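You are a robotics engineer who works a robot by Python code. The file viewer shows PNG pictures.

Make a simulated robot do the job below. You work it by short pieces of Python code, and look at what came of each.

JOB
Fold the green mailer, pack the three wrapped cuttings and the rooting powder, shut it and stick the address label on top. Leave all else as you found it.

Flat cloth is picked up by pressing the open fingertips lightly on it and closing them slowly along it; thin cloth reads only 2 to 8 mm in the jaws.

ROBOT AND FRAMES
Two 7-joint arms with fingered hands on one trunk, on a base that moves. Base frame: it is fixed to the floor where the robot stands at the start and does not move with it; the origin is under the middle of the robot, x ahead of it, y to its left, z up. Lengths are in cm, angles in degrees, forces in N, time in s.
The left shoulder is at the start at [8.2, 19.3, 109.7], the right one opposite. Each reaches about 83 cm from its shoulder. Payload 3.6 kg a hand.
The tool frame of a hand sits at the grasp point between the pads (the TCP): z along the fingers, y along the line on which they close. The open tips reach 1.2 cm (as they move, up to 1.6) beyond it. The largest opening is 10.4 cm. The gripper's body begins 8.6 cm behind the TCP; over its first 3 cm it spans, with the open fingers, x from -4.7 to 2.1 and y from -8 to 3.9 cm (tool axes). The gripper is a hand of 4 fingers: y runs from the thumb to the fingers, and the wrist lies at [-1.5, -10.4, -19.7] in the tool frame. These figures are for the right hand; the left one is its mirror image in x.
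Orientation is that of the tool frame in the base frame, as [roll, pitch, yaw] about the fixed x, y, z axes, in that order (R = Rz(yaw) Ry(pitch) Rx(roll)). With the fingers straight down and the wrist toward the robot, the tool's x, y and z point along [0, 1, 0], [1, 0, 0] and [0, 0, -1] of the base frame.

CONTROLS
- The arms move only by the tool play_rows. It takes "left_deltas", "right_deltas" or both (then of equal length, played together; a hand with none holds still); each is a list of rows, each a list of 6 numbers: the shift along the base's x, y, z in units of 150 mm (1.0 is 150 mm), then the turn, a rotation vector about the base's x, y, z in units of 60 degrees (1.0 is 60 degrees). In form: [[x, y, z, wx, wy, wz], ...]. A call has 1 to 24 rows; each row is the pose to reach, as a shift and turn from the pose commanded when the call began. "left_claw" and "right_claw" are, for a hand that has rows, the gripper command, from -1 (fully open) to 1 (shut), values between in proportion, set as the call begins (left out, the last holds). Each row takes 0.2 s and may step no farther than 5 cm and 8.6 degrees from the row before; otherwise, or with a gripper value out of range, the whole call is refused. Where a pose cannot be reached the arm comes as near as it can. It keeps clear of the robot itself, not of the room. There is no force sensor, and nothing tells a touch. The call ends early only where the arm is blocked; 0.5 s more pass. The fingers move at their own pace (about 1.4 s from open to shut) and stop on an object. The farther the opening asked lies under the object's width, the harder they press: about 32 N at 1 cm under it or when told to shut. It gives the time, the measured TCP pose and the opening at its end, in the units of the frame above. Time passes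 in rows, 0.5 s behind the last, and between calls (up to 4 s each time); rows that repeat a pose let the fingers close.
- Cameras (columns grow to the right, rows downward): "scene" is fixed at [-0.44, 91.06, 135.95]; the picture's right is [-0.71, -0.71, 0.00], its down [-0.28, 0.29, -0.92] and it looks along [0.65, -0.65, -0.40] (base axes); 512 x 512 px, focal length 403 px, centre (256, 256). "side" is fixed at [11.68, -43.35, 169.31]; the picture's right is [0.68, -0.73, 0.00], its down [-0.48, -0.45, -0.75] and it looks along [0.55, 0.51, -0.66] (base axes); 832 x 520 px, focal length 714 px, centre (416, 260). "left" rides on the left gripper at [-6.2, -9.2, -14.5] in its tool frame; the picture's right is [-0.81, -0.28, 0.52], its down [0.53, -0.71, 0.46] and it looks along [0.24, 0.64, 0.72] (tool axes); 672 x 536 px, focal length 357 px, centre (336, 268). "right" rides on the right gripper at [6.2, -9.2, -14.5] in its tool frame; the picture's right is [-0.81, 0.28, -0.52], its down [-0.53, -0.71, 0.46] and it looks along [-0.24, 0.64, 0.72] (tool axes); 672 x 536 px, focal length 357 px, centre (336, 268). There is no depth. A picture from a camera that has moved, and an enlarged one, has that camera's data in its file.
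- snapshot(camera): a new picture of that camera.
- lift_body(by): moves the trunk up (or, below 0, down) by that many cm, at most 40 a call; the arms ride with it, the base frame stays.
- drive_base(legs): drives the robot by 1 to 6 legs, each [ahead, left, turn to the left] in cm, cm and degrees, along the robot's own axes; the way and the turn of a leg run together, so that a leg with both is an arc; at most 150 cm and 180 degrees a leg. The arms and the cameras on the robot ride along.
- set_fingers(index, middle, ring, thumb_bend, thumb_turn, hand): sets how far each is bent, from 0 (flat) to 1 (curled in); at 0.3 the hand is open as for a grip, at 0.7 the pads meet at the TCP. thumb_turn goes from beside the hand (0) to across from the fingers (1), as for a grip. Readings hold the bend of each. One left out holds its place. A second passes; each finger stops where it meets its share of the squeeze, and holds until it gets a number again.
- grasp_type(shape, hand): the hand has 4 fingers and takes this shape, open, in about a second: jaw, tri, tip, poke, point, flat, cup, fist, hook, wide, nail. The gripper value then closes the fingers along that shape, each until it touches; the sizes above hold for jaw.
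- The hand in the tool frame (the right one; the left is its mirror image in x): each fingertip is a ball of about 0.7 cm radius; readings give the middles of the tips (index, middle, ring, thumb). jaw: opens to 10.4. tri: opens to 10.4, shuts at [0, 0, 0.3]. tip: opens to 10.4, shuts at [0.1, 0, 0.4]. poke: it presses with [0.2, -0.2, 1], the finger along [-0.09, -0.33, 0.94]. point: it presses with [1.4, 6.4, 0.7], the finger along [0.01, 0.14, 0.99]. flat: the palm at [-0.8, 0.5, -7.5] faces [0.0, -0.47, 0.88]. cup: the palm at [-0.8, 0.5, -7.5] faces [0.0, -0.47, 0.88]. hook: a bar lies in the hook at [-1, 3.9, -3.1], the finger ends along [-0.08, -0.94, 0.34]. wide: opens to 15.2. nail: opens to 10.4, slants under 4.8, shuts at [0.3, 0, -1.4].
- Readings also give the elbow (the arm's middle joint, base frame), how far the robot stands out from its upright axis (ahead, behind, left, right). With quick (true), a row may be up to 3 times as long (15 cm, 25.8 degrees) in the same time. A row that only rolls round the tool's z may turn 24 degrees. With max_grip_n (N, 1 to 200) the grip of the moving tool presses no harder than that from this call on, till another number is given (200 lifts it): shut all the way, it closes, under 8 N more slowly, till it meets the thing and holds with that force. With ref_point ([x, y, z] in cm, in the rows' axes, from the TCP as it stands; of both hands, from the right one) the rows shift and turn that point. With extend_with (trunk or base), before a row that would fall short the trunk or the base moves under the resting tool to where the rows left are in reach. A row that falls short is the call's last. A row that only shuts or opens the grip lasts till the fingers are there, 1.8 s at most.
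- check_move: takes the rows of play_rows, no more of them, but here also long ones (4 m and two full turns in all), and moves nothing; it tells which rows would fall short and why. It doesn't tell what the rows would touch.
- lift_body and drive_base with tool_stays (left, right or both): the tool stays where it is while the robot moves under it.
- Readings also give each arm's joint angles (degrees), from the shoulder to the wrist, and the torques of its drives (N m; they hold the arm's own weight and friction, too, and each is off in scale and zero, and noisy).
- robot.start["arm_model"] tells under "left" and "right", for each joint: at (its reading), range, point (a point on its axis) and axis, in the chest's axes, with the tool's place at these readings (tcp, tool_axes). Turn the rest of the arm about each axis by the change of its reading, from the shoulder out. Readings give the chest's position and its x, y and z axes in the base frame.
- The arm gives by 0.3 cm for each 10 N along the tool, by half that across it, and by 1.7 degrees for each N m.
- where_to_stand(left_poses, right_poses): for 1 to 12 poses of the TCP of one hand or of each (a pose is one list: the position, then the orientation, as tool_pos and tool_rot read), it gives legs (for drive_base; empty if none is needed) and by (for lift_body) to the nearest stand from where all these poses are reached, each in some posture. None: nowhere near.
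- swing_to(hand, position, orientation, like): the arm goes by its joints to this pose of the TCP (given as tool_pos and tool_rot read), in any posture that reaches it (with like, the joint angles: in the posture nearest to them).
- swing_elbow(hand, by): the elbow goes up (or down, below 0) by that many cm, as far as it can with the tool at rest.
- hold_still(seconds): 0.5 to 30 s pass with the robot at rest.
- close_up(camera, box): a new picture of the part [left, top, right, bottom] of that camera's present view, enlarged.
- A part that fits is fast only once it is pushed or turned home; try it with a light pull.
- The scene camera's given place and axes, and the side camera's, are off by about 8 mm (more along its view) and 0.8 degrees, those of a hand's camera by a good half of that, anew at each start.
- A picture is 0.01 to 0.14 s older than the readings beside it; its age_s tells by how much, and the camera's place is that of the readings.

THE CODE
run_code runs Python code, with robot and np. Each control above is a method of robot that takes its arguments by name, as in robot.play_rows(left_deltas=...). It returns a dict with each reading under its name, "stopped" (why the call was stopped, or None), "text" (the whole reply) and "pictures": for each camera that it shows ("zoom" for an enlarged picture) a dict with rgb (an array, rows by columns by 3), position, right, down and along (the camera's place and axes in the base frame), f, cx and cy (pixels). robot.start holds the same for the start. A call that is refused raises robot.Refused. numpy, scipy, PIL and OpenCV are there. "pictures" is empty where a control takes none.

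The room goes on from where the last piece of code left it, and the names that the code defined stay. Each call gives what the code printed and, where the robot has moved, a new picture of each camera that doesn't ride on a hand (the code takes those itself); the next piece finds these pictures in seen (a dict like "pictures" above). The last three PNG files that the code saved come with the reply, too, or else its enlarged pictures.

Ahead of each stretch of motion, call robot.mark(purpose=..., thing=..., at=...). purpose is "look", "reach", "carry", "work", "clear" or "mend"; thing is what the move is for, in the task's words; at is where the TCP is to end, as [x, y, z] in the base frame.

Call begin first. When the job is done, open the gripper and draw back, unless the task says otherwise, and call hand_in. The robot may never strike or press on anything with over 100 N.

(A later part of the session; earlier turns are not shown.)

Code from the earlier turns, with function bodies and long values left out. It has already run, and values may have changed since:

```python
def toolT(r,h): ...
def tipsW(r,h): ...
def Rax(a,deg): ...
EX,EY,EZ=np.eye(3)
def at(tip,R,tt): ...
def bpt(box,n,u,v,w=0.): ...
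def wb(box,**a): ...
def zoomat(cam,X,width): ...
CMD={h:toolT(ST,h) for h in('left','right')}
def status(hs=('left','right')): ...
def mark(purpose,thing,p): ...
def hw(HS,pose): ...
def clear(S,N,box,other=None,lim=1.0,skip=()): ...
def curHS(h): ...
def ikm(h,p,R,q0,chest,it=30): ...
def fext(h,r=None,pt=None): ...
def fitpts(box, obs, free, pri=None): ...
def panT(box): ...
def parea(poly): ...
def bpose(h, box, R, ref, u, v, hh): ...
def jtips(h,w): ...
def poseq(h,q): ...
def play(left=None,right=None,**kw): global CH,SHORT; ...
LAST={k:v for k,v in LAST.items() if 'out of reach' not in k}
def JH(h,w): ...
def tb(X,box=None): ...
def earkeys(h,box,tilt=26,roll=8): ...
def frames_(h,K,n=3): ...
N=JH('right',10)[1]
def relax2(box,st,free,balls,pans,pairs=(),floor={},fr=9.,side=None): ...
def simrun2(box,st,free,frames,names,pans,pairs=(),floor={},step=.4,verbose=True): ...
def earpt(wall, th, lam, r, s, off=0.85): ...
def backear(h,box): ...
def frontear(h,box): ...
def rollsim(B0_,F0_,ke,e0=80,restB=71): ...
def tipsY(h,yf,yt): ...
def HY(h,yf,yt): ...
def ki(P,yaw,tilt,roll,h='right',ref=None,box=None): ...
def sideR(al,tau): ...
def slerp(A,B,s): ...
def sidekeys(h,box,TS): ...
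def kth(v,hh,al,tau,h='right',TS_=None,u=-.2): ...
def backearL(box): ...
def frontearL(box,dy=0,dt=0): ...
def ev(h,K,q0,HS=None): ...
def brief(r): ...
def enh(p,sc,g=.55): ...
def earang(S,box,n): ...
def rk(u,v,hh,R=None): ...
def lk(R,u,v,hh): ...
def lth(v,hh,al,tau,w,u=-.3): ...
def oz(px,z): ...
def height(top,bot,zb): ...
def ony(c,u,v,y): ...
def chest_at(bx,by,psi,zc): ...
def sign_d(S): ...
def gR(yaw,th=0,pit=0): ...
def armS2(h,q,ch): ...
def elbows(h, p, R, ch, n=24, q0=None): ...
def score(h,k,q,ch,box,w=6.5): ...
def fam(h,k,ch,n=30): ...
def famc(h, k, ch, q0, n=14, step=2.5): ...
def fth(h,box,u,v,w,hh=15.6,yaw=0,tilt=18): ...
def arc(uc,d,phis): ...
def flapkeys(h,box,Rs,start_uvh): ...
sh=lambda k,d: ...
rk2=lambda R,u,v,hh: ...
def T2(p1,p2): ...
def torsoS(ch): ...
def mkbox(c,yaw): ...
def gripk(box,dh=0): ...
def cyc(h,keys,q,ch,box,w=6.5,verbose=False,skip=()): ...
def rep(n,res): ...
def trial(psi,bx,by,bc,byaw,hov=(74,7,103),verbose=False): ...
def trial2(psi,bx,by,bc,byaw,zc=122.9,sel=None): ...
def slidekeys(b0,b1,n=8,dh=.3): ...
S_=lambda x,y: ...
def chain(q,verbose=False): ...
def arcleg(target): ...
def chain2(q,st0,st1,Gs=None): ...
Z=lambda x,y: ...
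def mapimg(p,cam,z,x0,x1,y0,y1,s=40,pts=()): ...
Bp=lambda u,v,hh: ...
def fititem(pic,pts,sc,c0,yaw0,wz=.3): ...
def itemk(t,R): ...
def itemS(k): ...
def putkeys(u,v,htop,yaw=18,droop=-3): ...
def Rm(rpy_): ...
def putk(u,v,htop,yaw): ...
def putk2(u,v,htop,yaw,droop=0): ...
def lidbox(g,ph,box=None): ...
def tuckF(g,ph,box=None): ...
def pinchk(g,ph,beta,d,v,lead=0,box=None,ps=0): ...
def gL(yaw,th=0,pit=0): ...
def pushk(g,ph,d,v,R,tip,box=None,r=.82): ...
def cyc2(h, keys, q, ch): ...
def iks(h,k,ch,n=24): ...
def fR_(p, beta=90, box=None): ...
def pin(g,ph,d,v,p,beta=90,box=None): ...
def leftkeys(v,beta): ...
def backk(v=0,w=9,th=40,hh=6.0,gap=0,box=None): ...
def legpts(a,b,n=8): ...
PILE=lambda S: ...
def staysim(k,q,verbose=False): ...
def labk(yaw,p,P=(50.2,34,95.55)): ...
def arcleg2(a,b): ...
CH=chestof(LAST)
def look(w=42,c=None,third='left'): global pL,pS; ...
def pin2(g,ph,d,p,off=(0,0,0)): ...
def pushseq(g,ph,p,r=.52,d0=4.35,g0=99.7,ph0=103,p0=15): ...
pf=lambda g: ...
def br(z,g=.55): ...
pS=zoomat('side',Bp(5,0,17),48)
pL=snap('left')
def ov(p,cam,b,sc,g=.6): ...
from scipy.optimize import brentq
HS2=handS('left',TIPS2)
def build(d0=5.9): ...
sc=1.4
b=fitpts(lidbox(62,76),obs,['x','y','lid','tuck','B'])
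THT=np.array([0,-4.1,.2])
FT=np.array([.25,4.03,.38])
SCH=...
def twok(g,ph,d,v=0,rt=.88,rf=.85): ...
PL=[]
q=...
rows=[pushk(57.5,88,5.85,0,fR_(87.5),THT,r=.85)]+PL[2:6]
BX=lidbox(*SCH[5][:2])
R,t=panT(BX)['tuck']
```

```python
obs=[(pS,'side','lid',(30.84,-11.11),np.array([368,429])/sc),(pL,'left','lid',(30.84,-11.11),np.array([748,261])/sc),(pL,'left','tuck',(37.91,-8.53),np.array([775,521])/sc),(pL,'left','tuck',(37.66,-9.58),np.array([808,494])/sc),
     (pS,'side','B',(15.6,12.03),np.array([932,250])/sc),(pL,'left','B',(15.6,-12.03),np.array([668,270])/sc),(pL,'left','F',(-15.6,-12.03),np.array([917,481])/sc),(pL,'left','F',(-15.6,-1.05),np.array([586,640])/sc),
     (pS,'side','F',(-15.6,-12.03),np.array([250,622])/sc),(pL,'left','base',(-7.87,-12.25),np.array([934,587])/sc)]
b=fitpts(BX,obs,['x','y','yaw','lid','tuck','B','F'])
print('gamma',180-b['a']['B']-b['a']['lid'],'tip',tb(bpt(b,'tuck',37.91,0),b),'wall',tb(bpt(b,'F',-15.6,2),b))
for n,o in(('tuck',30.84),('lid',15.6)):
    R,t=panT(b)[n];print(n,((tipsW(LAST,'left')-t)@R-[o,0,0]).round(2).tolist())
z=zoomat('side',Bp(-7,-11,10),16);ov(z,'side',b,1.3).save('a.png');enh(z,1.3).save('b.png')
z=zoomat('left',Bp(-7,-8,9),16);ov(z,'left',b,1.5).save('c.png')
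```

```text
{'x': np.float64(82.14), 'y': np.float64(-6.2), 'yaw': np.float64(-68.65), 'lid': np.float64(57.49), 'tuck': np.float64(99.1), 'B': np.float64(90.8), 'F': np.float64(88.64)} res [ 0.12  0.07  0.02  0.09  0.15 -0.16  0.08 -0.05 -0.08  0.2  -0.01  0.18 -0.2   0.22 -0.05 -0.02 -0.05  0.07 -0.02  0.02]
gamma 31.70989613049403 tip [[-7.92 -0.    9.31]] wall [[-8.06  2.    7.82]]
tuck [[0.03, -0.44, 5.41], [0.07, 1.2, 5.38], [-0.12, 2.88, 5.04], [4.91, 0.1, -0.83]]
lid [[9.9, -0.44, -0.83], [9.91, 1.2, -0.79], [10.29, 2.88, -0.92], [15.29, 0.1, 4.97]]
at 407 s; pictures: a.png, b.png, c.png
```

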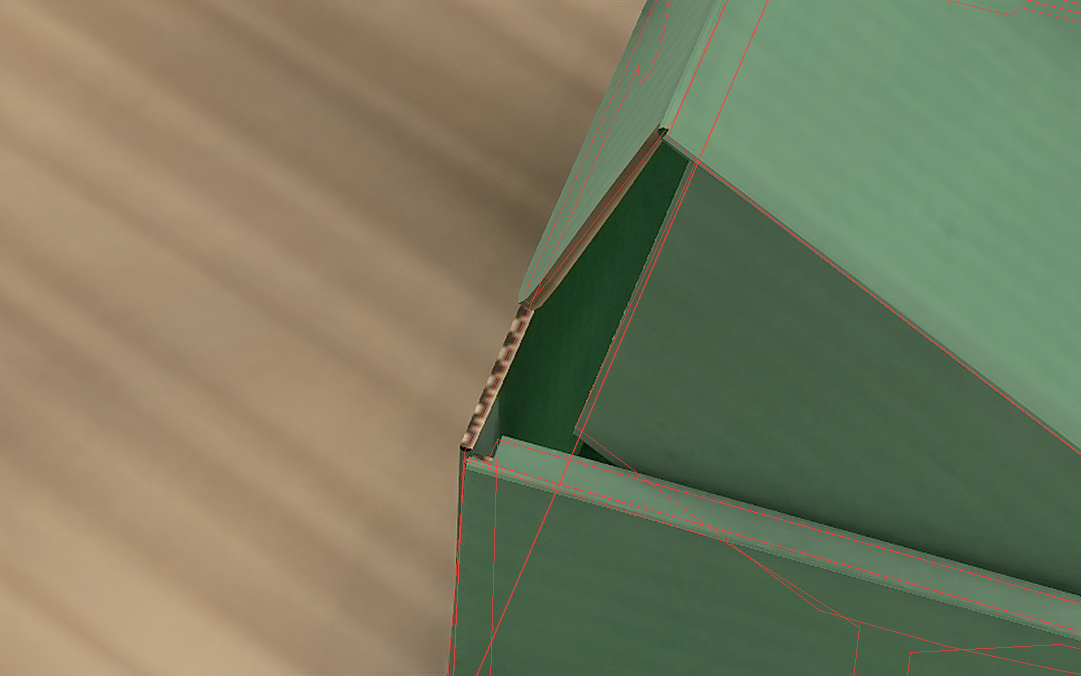

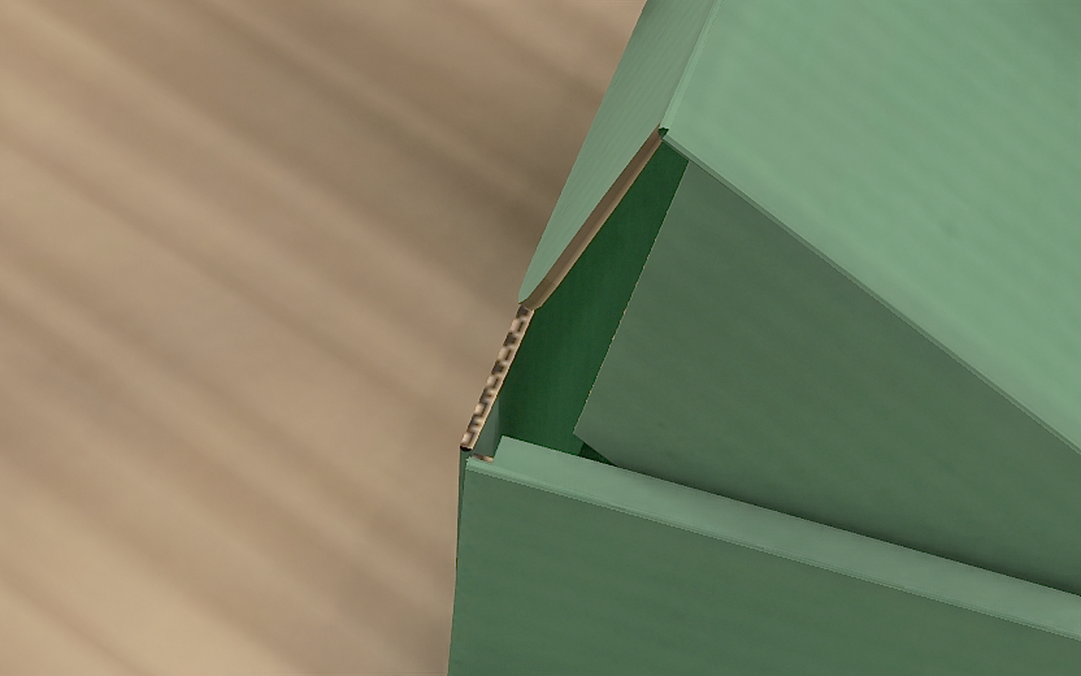

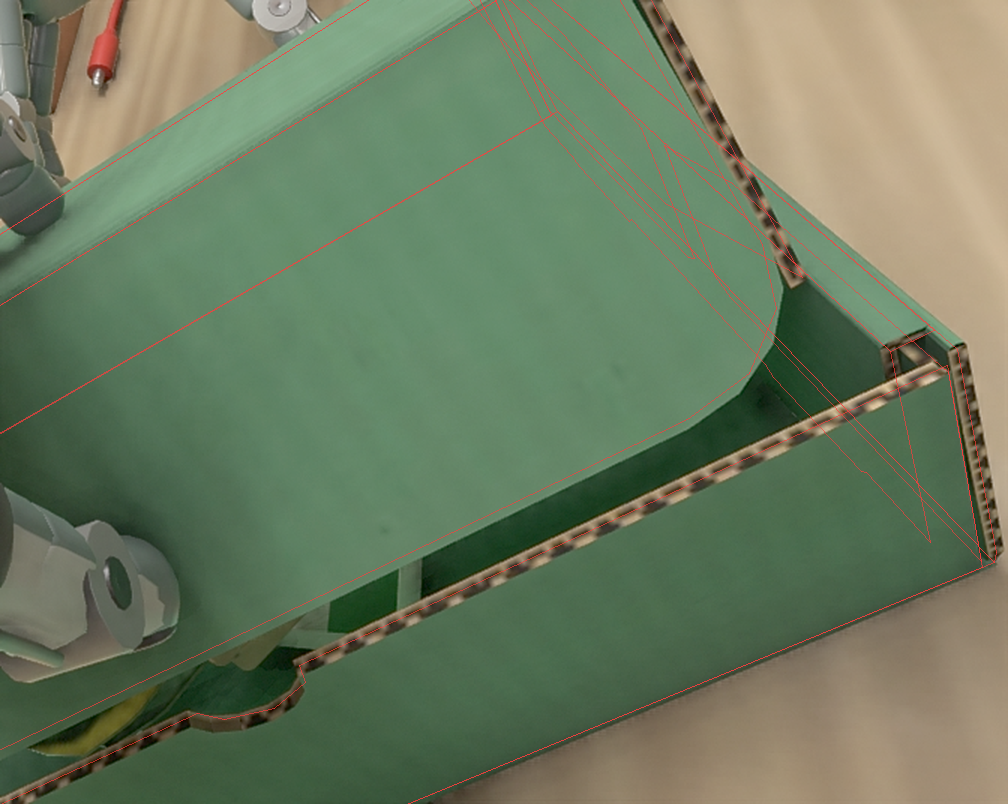

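```python
BOX=wb(b,lid=0,tuck=0);BY=BOX['yaw'];tp=np.array(LAST['left_fingertips']);THT=tp[3].copy();FT=tp[:2].mean(0);print(tp)
k,p,s=twok(31.7,99.1,4.9,.1,.83,.81);print(k[0]-toolT(LAST,'left')[0],p,k[0]-CMD['left'][0])
SCH=[(30.5,104,4.8),(28,104.5,4.75),(25,104,4.75),(22,102,4.75)]
PL=[]
for g,ph,d in SCH:
    k,p,s=twok(g,ph,d,.1,.70,.68);PL.append(k)
    print(g,ph,'p%.0f s%.1f'%(p,s),k[0].round(2),clear(hw(curHS('left'),k),N,lidbox(g,ph),lim=1.5),'tip',tb(bpt(lidbox(g,ph),'tuck',37.91,0))[0].round(2))
r=play(left=PL);status(('left',));print(fext('left')[0],fext('right')[0])
BX=lidbox(*SCH[-1][:2]);look(36,Bp(-1,0,9))
z=zoomat('left',Bp(-7,-6,8),18);enh(z,1.5).save('c.png')
```

```text
[[-0.6   3.64  0.38]
 [ 1.04  3.62  0.4 ]
 [ 2.73  3.49  0.04]
 [ 0.05 -4.27  0.34]]
[-0.05 -0.02  0.  ] 74.32097256766586 [-0.07  0.06  0.18]
30.5 104 p76 s9.1 [ 80.97  -3.07 100.54] lid:-0.13(midT) tuck:-0.12(thT) tip [-7.38 -0.    8.78]
28 104.5 p74 s9.0 [ 80.92  -2.95 100.05] lid:-0.13(midT) tuck:-0.12(thT) tip [-7.35 -0.    8.11]
25 104 p71 s9.1 [80.83 -2.72 99.47] F:1.44(thT) lid:-0.13(midT) tuck:-0.12(thT) tip [-7.4   0.    7.33]
22 102 p68 s9.2 [80.71 -2.4  98.93] F:0.78(thT) lid:-0.13(midT) tuck:-0.12(thT) tip [-7.6  -0.    6.57]
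left pos [80.66 -2.44 99.69] dev [-0.05 -0.04  0.76] rot dev [-0.23 -0.52  0.25] w 6.53 
   q [ 72.6  36.  -31.9  75.6  94.6 -67.2 -52. ] tau [ 9.55  4.3   1.14  1.97 -1.05 -0.8  -0.12] elb [48.17, 21.1, 106.92] 
   tips [[81.61, -6.21, 100.83], [83.2, -5.59, 100.85], [84.59, -4.62, 101.18], [79.35, 1.15, 97.8]]
t 408.7 chest [23.31, -14.13, 122.93]
[-0.14  0.94 14.99] [ 0.14 -3.12  5.05]
at 409 s; pictures: scene, side, a.png, b.png, c.png
```

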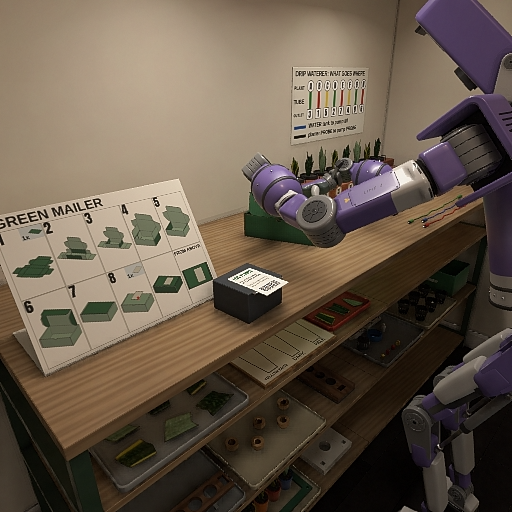

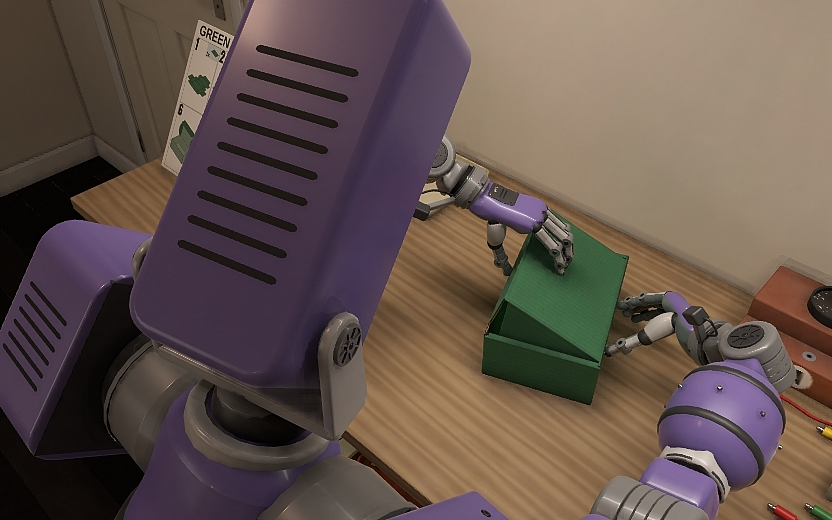

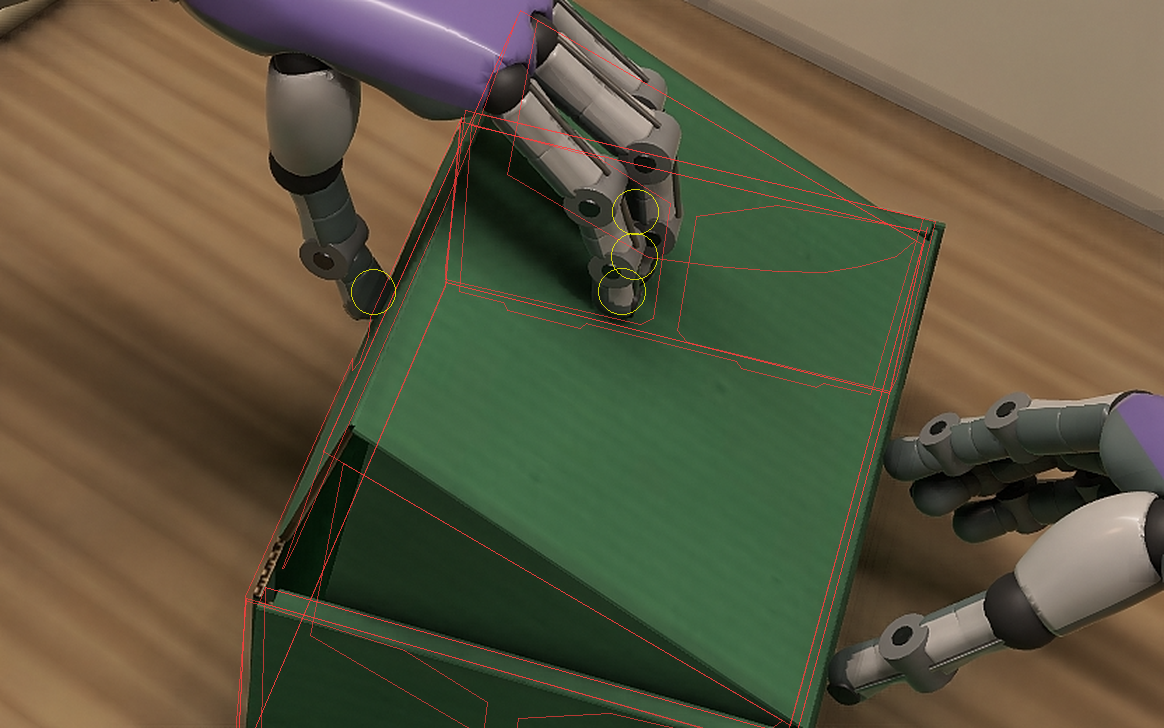

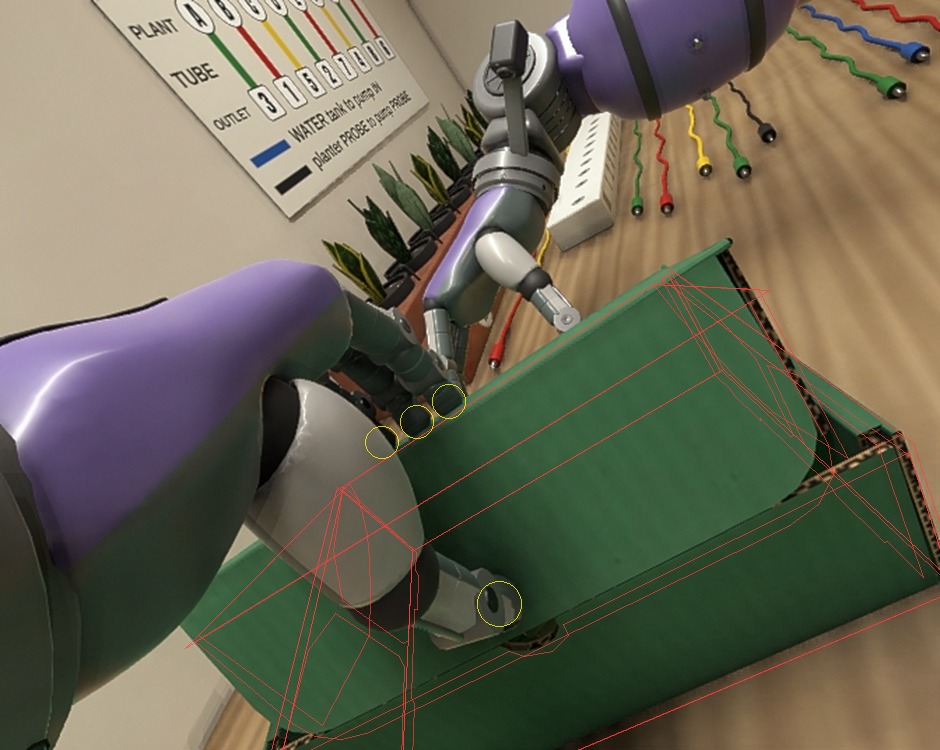

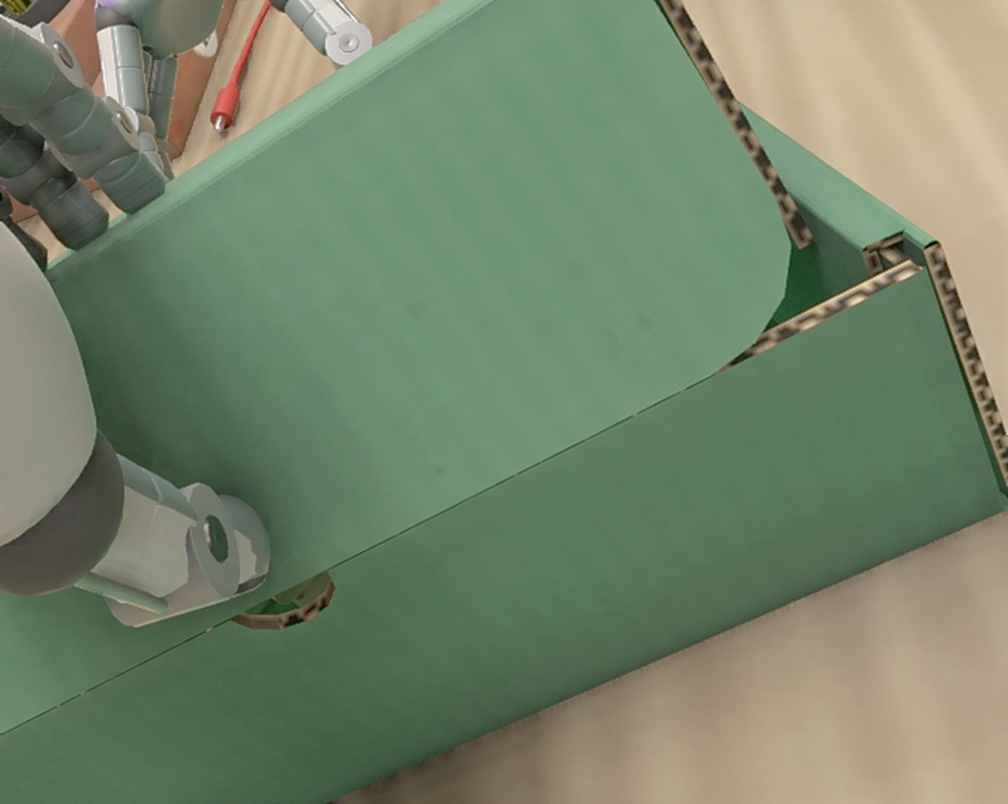

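```python
obs=[(pS,'side','lid',(30.84,-11.11),np.array([351,429])/sc),(pL,'left','lid',(30.84,-11.11),np.array([729,242])/sc),(pL,'left','tuck',(37.91,-8.53),np.array([778,503])/sc),(pL,'left','tuck',(37.66,-9.58),np.array([802,483])/sc),
     (pS,'side','B',(15.6,12.03),np.array([943,226])/sc),(pL,'left','B',(15.6,-12.03),np.array([664,267])/sc),(pL,'left','F',(-15.6,-12.03),np.array([894,444])/sc),(pL,'left','F',(-15.6,-1.05),np.array([556,620])/sc),
     (pS,'side','F',(-15.6,-12.03),np.array([256,597])/sc)]
b=fitpts(lidbox(27,101),obs,['x','y','yaw','lid','tuck','B','F'])
print('gamma',180-b['a']['B']-b['a']['lid'],'tip',tb(bpt(b,'tuck',37.91,0),b),'wall',tb(bpt(b,'F',-15.6,2),b),'shift',tb(np.r_[b['c'],88]))
for n,o in(('tuck',30.84),('lid',15.6)):
    R,t=panT(b)[n];print(n,((tipsW(LAST,'left')-t)@R-[o,0,0]).round(2).tolist())
R,t=panT(b)['B'];print(((tipsW(LAST,'right')-t)@R).round(2).tolist())
ov(pS,'side',b,1.4).save('a.png');ov(pL,'left',b,1.6).save('b.png')
```

```text
{'x': np.float64(82.3), 'y': np.float64(-6.45), 'yaw': np.float64(-68.88), 'lid': np.float64(63.22), 'tuck': np.float64(97.32), 'B': np.float64(89.92), 'F': np.float64(89.07)} res [ 0.2  -0.03  0.05  0.12 -0.1   0.06  0.1  -0.07 -0.05  0.14  0.05  0.31  0.07  0.09  0.08 -0.14  0.   -0.01]
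gamma 26.858150294760236 tip [[-8.08  0.    8.05]] wall [[-8.    2.    7.83]] shift [[ 0.29  0.06 -0.02]]
tuck [[0.04, -0.56, 5.58], [0.02, 1.15, 5.57], [-0.15, 2.8, 5.08], [5.46, -0.01, -0.64]]
lid [[9.7, -0.56, -0.67], [9.72, 1.15, -0.69], [10.23, 2.8, -0.8], [15.18, -0.01, 5.5]]
[[13.82, 3.0, -0.92], [12.49, 3.16, -2.06], [11.57, 3.63, -3.45], [13.3, -6.1, -1.08]]
at 409 s; pictures: a.png, b.png
```

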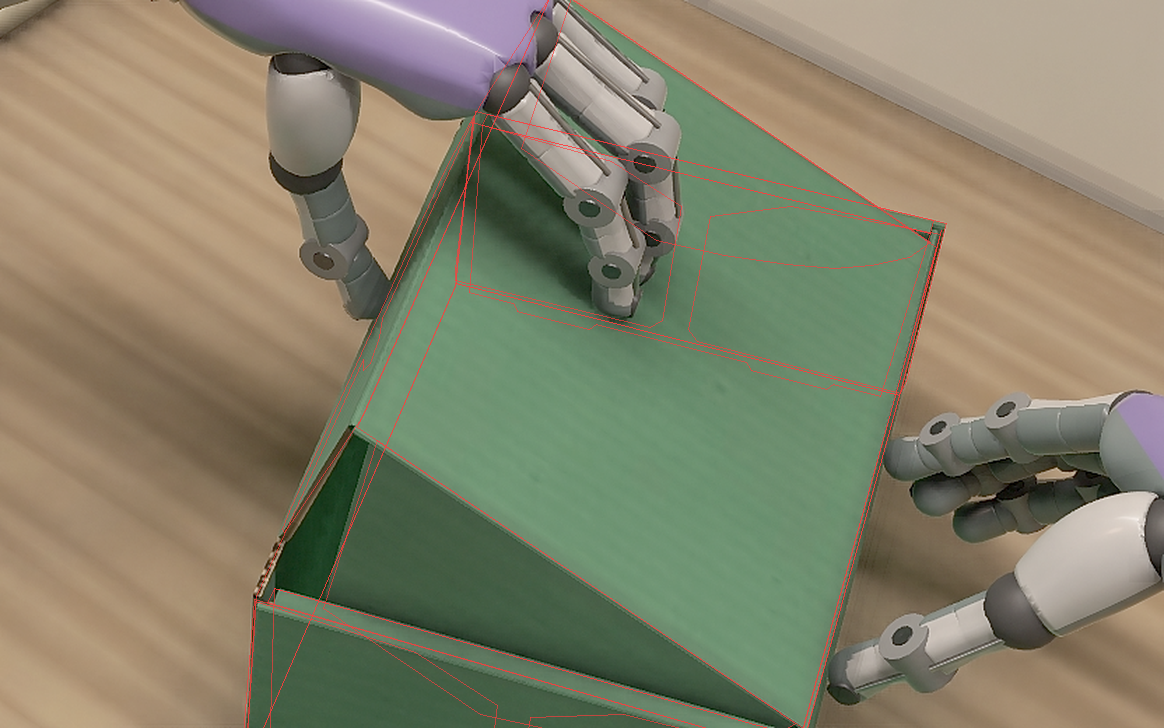

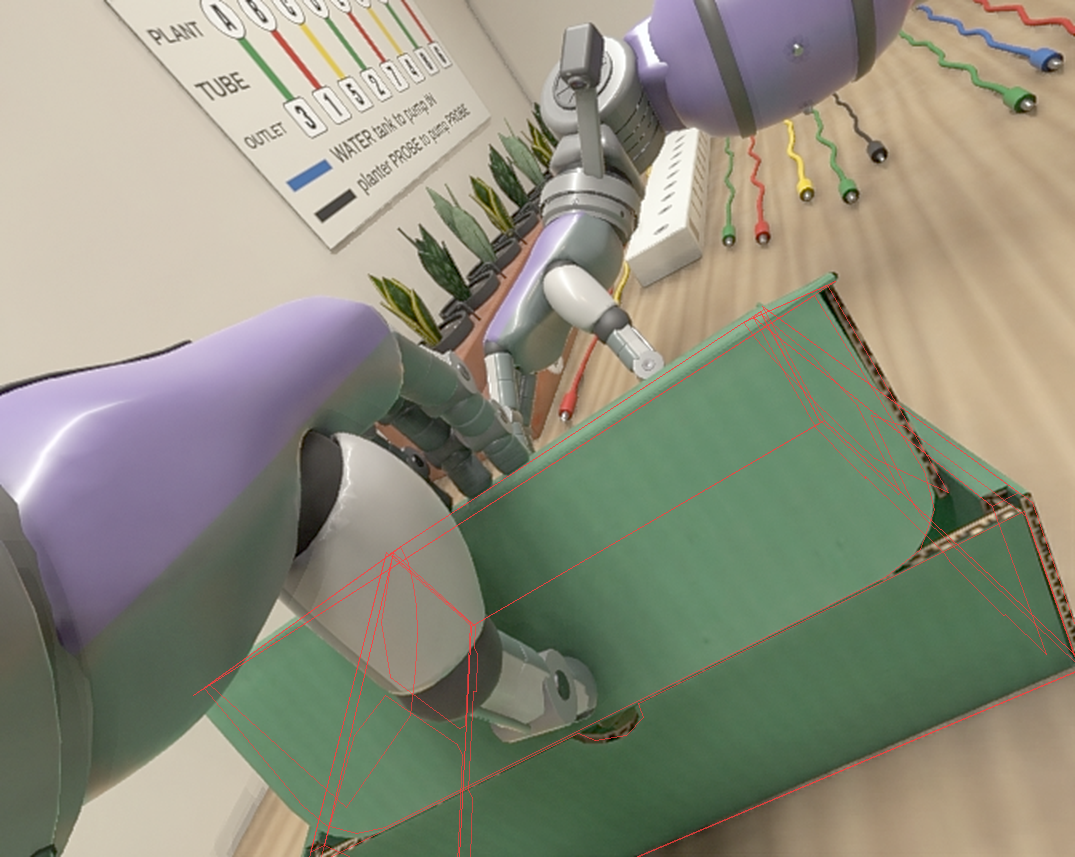

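```python
BOX=wb(b,lid=0,tuck=0);BY=BOX['yaw'];UX=Rax(EZ,BY)[:,0];P,Rc=CMD['left']
mark('mend','mailer tuck: off the wall top and inside',P+UX*.7+[0,0,1.0])
Rn=fR_(71)
rows=[(P+UX*.15+[0,0,.95],slerp(Rc,Rn,.6)),(P+UX*.5+[0,0,1.1],Rn),(P+UX*.8+[0,0,1.0],Rn)]
print(tb(at((0,0,0),Rn,-THT)[0]+rows[-1][0]),tb(tipsW(LAST,'left')[3]))
r=play(left=rows);status(('left',));print(fext('left')[0],fext('right')[0],tb(tipsW(LAST,'left')[3]))
BX=lidbox(28,103);look(36,Bp(-1,0,9))
z=zoomat('left',Bp(-7,-6,8),18);enh(z,1.5).save('c.png')
```

```text
[[-7.48  0.03 10.19]] [[-8.15 -0.01  9.78]]
left pos [ 80.84  -2.97 100.14] dev [-0.16  0.18  0.21] rot dev [-0.08 -0.35  0.08] w 6.27 
   q [ 75.9  34.9 -34.3  74.7  91.9 -69.5 -49. ] tau [17.13  0.77  5.68  3.84  0.7   0.44 -0.07] elb [49.47, 20.84, 107.99] 
   tips [[81.58, -6.43, 100.94], [83.23, -5.82, 100.97], [84.58, -5.2, 101.37], [79.42, 0.75, 98.37]]
t 409.8 chest [23.24, -14.05, 122.9]
[-1.18  3.56  3.84] [ 0.09 -2.61  4.32] [[-7.75 -0.09 10.35]]
at 410 s; pictures: scene, side, a.png, b.png, c.png
```

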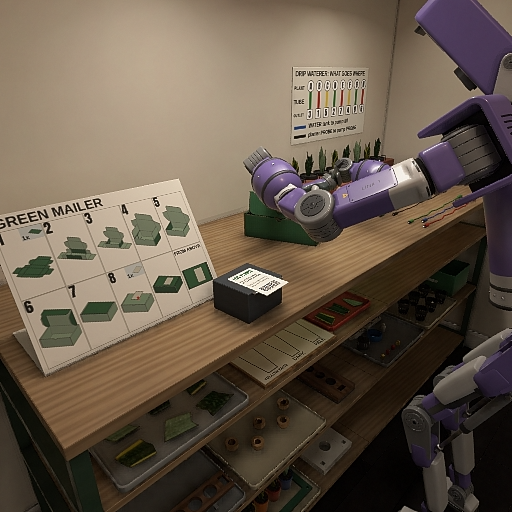

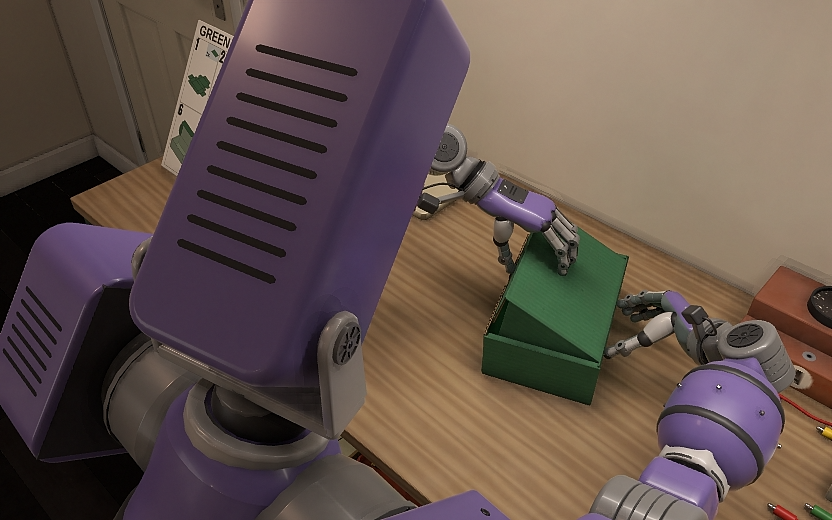

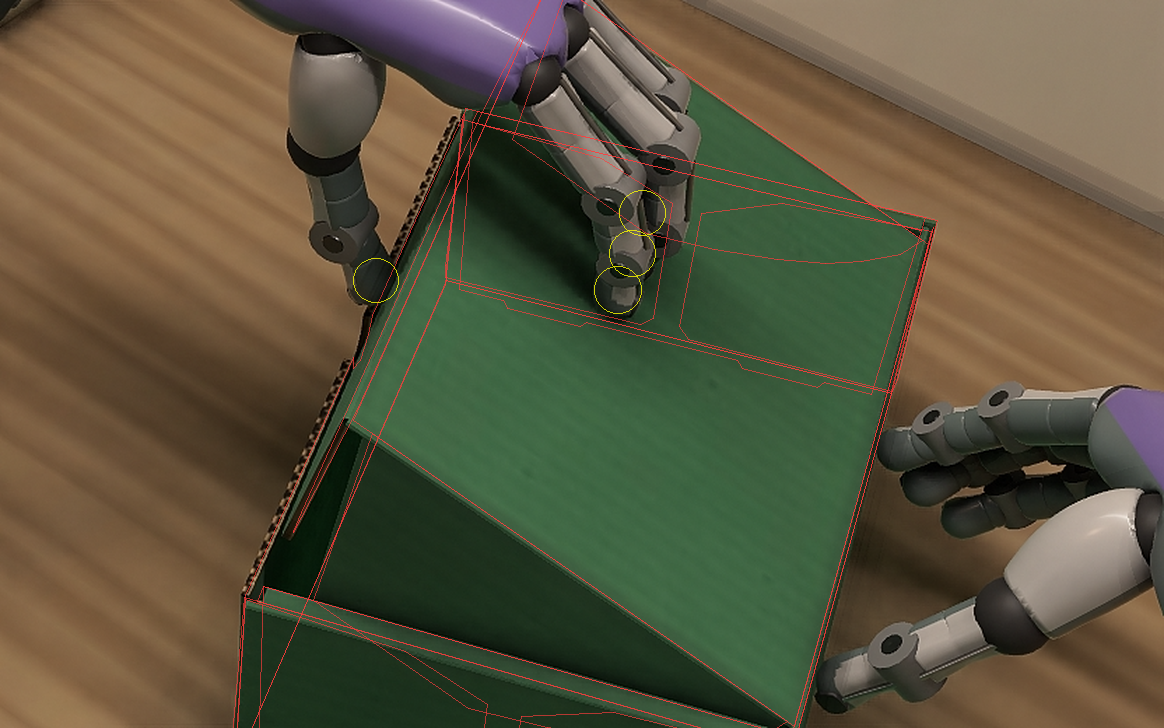

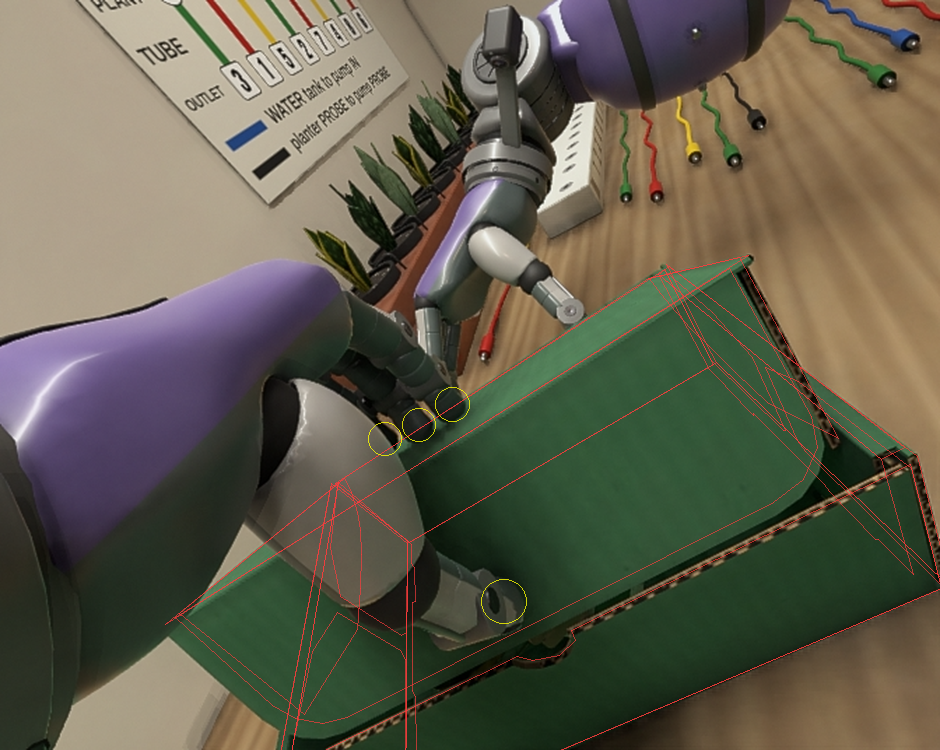

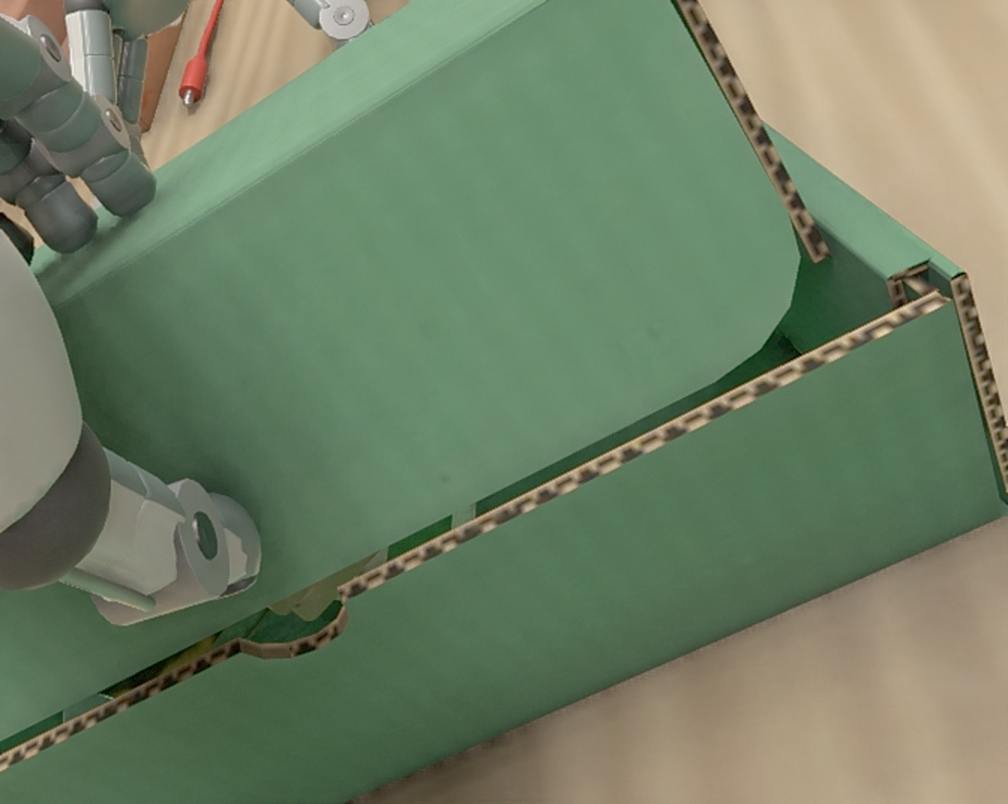

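```python
Hh=bpt(BOX,'B',15.597,0);VX=Rax(EZ,BY)[:,1];P,Rc=CMD['left']
def rotH(k,a,off=(0,0,0)): Q=Rax(VX,-a);return (Hh+Q@(k[0]-Hh)+off,Q@k[1])
mark('work','mailer lid: shut it, tuck inside',rotH((P,Rc),7)[0])
rows=[rotH((P,Rc),1,UX*.15),rotH((P,Rc),3,UX*.18),rotH((P,Rc),5,UX*.12),rotH((P,Rc),7.3,UX*0)]
print([tb(k[0]+k[1]@np.array(LAST['left_fingertips'])[3])[0].round(2) for k in rows])
r=play(left=rows);status(('left',));print(fext('left')[0],fext('right')[0],tb(tipsW(LAST,'left')))
BX=lidbox(20,101);look(36,Bp(-1,0,9))
z=zoomat('left',Bp(-7,-6,8),18);enh(z,1.5).save('c.png')
```

```text
[array([-7.42, -0.01,  9.88]), array([-7.46, -0.01,  9.34]), array([-7.56, -0.01,  8.8 ]), array([-7.71, -0.01,  8.17])]
left pos [80.83 -2.65 98.61] dev [-0.01  0.1   0.17] rot dev [ 0.22 -0.02  0.08] w 6.33 
   q [ 70.1  34.9 -29.7  73.8  97.1 -66.2 -56.5] tau [16.24  3.8   6.41  3.9   0.63  0.28 -0.08] elb [48.08, 20.81, 105.89] 
   tips [[81.52, -5.99, 99.82], [83.14, -5.5, 99.89], [84.51, -4.72, 100.23], [79.49, 0.84, 96.38]]
t 411.1 chest [23.26, -14.07, 122.9]
[-0.07  0.03  2.52] [-0.3  -2.08  4.82] [[-0.7  -0.56 11.8 ]
 [-0.58  1.12 11.87]
 [-0.82  2.69 12.21]
 [-7.81  0.01  8.36]]
at 411 s; pictures: scene, side, a.png, b.png, c.png
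```

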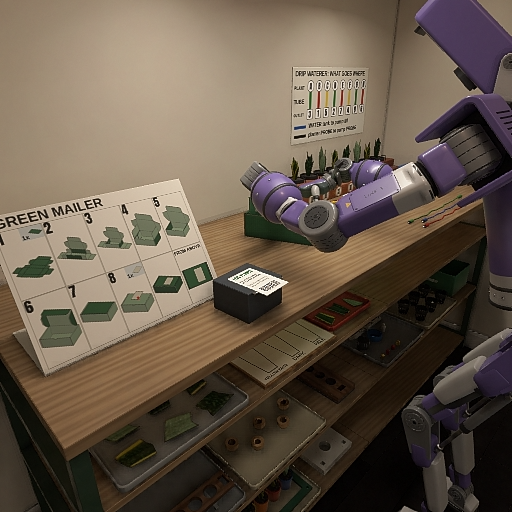

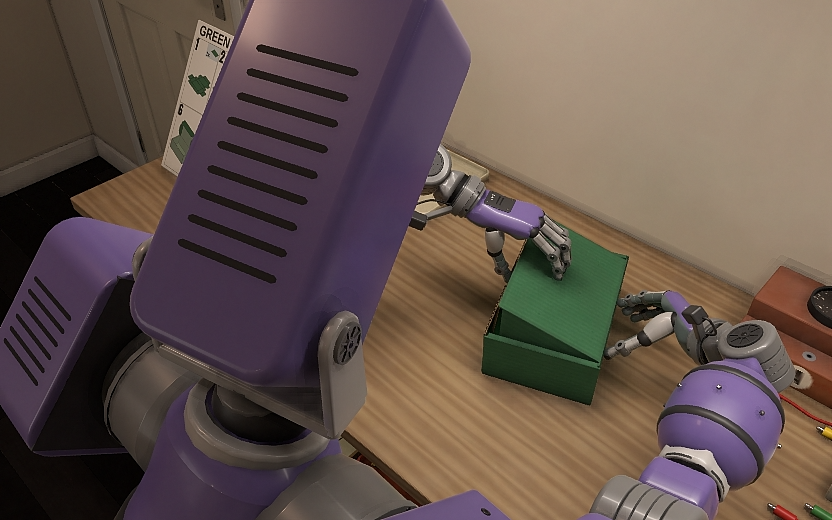

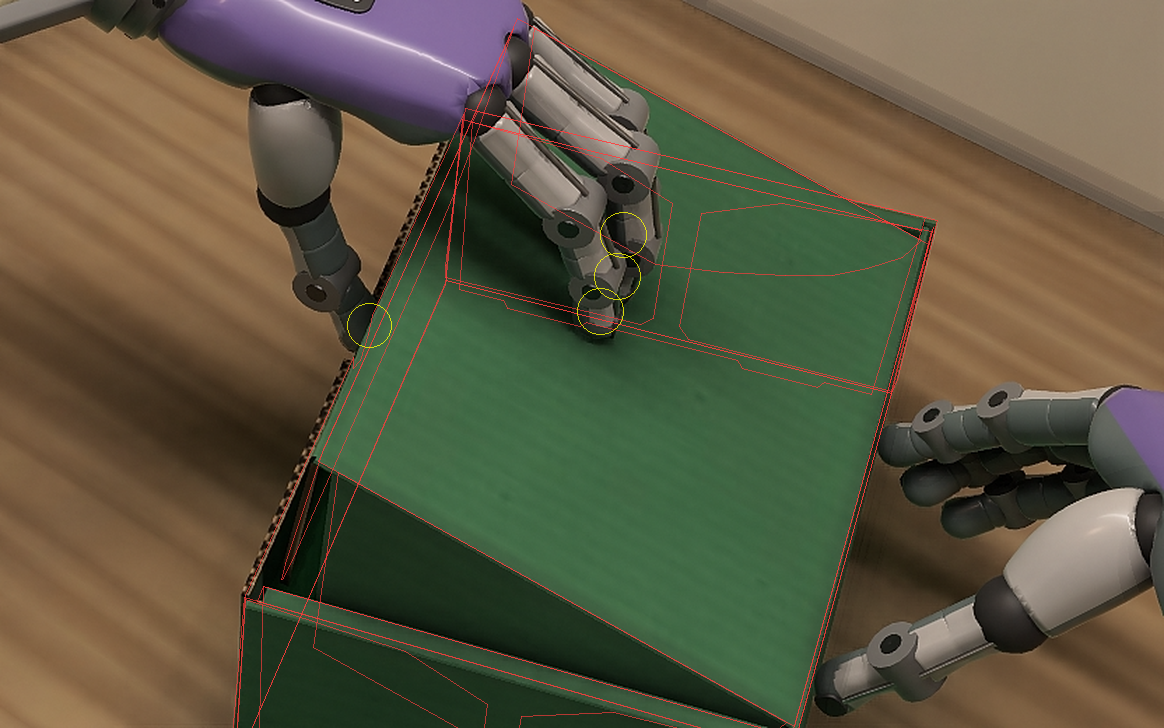

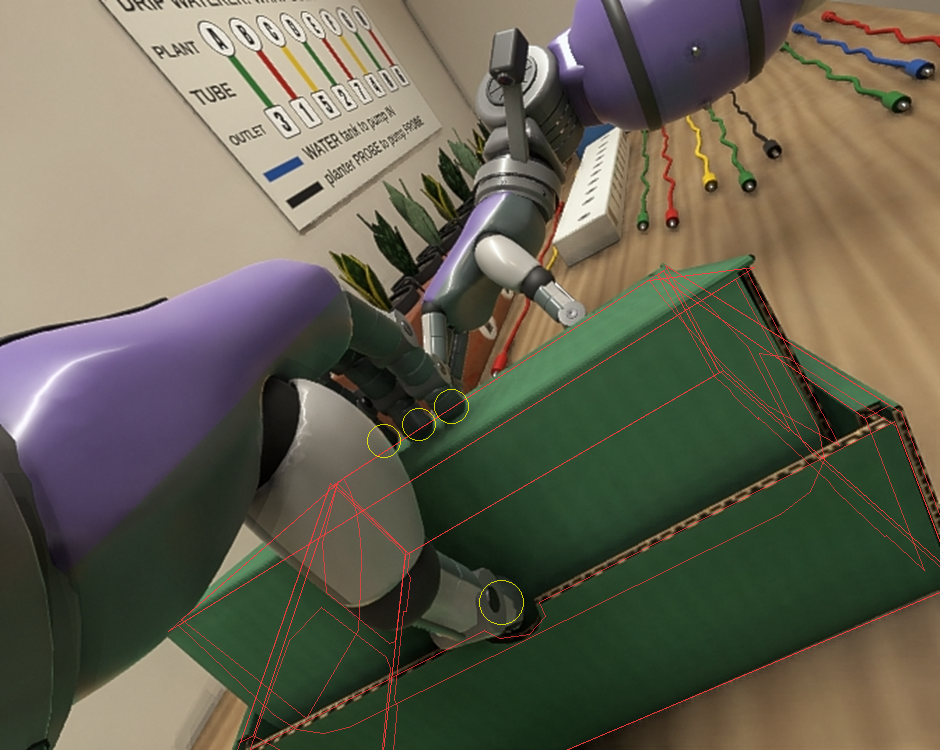

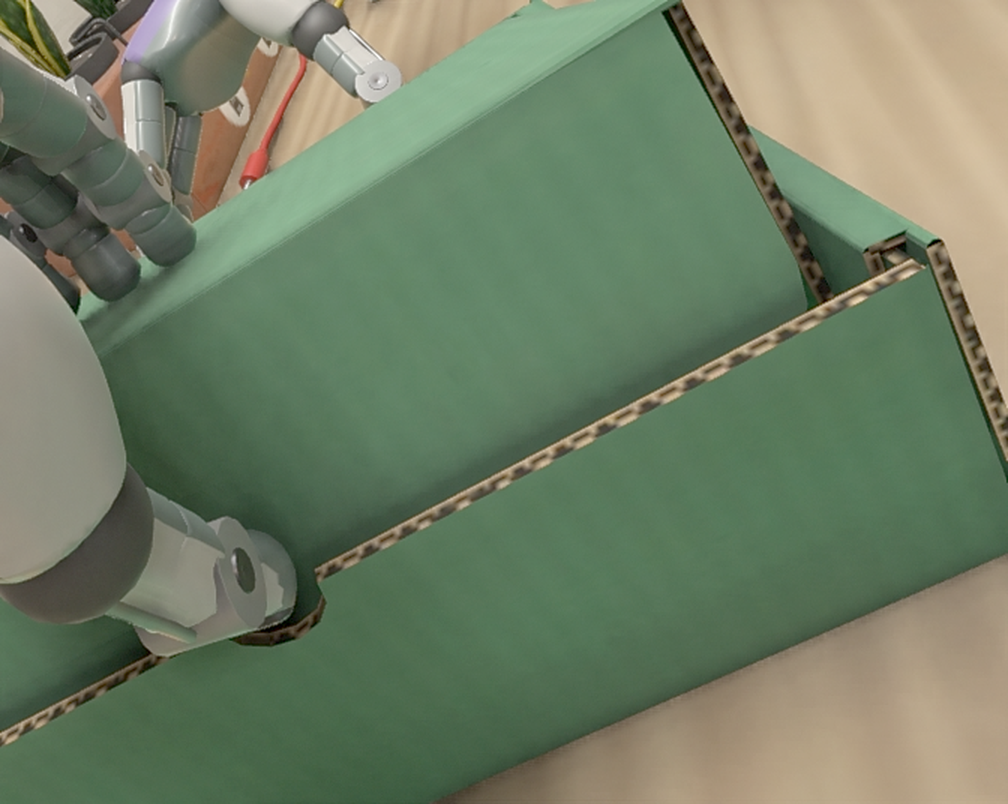

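```python
FT=np.array(LAST['left_fingertips'])[:2].mean(0);Rc=CMD['left'][1]
fk_=lambda u,hh,R:at(Bp(u,.3,hh),R,FT)
print(tb(CMD['left'][0]+Rc@FT))
Rp=fR_(66)
rows=[fk_(-1.8,11.75,Rc),fk_(-3.0,11.5,Rp),fk_(-3.6,10.6,Rp),fk_(-3.9,9.7,Rp),fk_(-4.0,9.0,Rp),fk_(-4.0,8.45,Rp)]
print([clear(hw(curHS('left'),k)[30:],N[30:],lidbox(5,90),lim=1.5,skip=('lid','tuck')) for k in rows])
mark('work','mailer lid: press it shut',rows[-1][0])
r=play(left=rows);status(('left',));print(fext('left')[0],fext('right')[0],tb(tipsW(LAST,'left')))
BX=lidbox(0,86);look(36,Bp(-1,0,7))
z=zoomat('side',Bp(-4,-11,7),18);enh(z,1.3).save('c.png')
```

```text
[[-0.55  0.26 11.68]]
['F:0.68(thT)', '', '', '', '', '']
left pos [79.56  0.45 95.51] dev [-0.06 -0.08  0.16] rot dev [-0.32 -0.02  0.08] w 6.66 
   q [ 65.9  37.4 -28.   73.4  98.2 -67.1 -60.7] tau [16.38  4.16  6.49  3.79  0.59  0.18 -0.08] elb [46.31, 21.95, 105.03] 
   tips [[80.41, -3.33, 96.74], [81.98, -2.82, 96.81], [83.37, -1.95, 97.15], [78.27, 3.83, 93.53]]
t 412.7 chest [23.26, -14.07, 122.9]
[-0.31  0.34  2.34] [-0.2  -0.34  4.36] [[ -3.59  -0.64   8.72]
 [ -3.5    1.01   8.79]
 [ -3.81   2.62   9.13]
 [-11.04  -0.05   5.51]]
at 413 s; pictures: scene, side, a.png, b.png, c.png
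```

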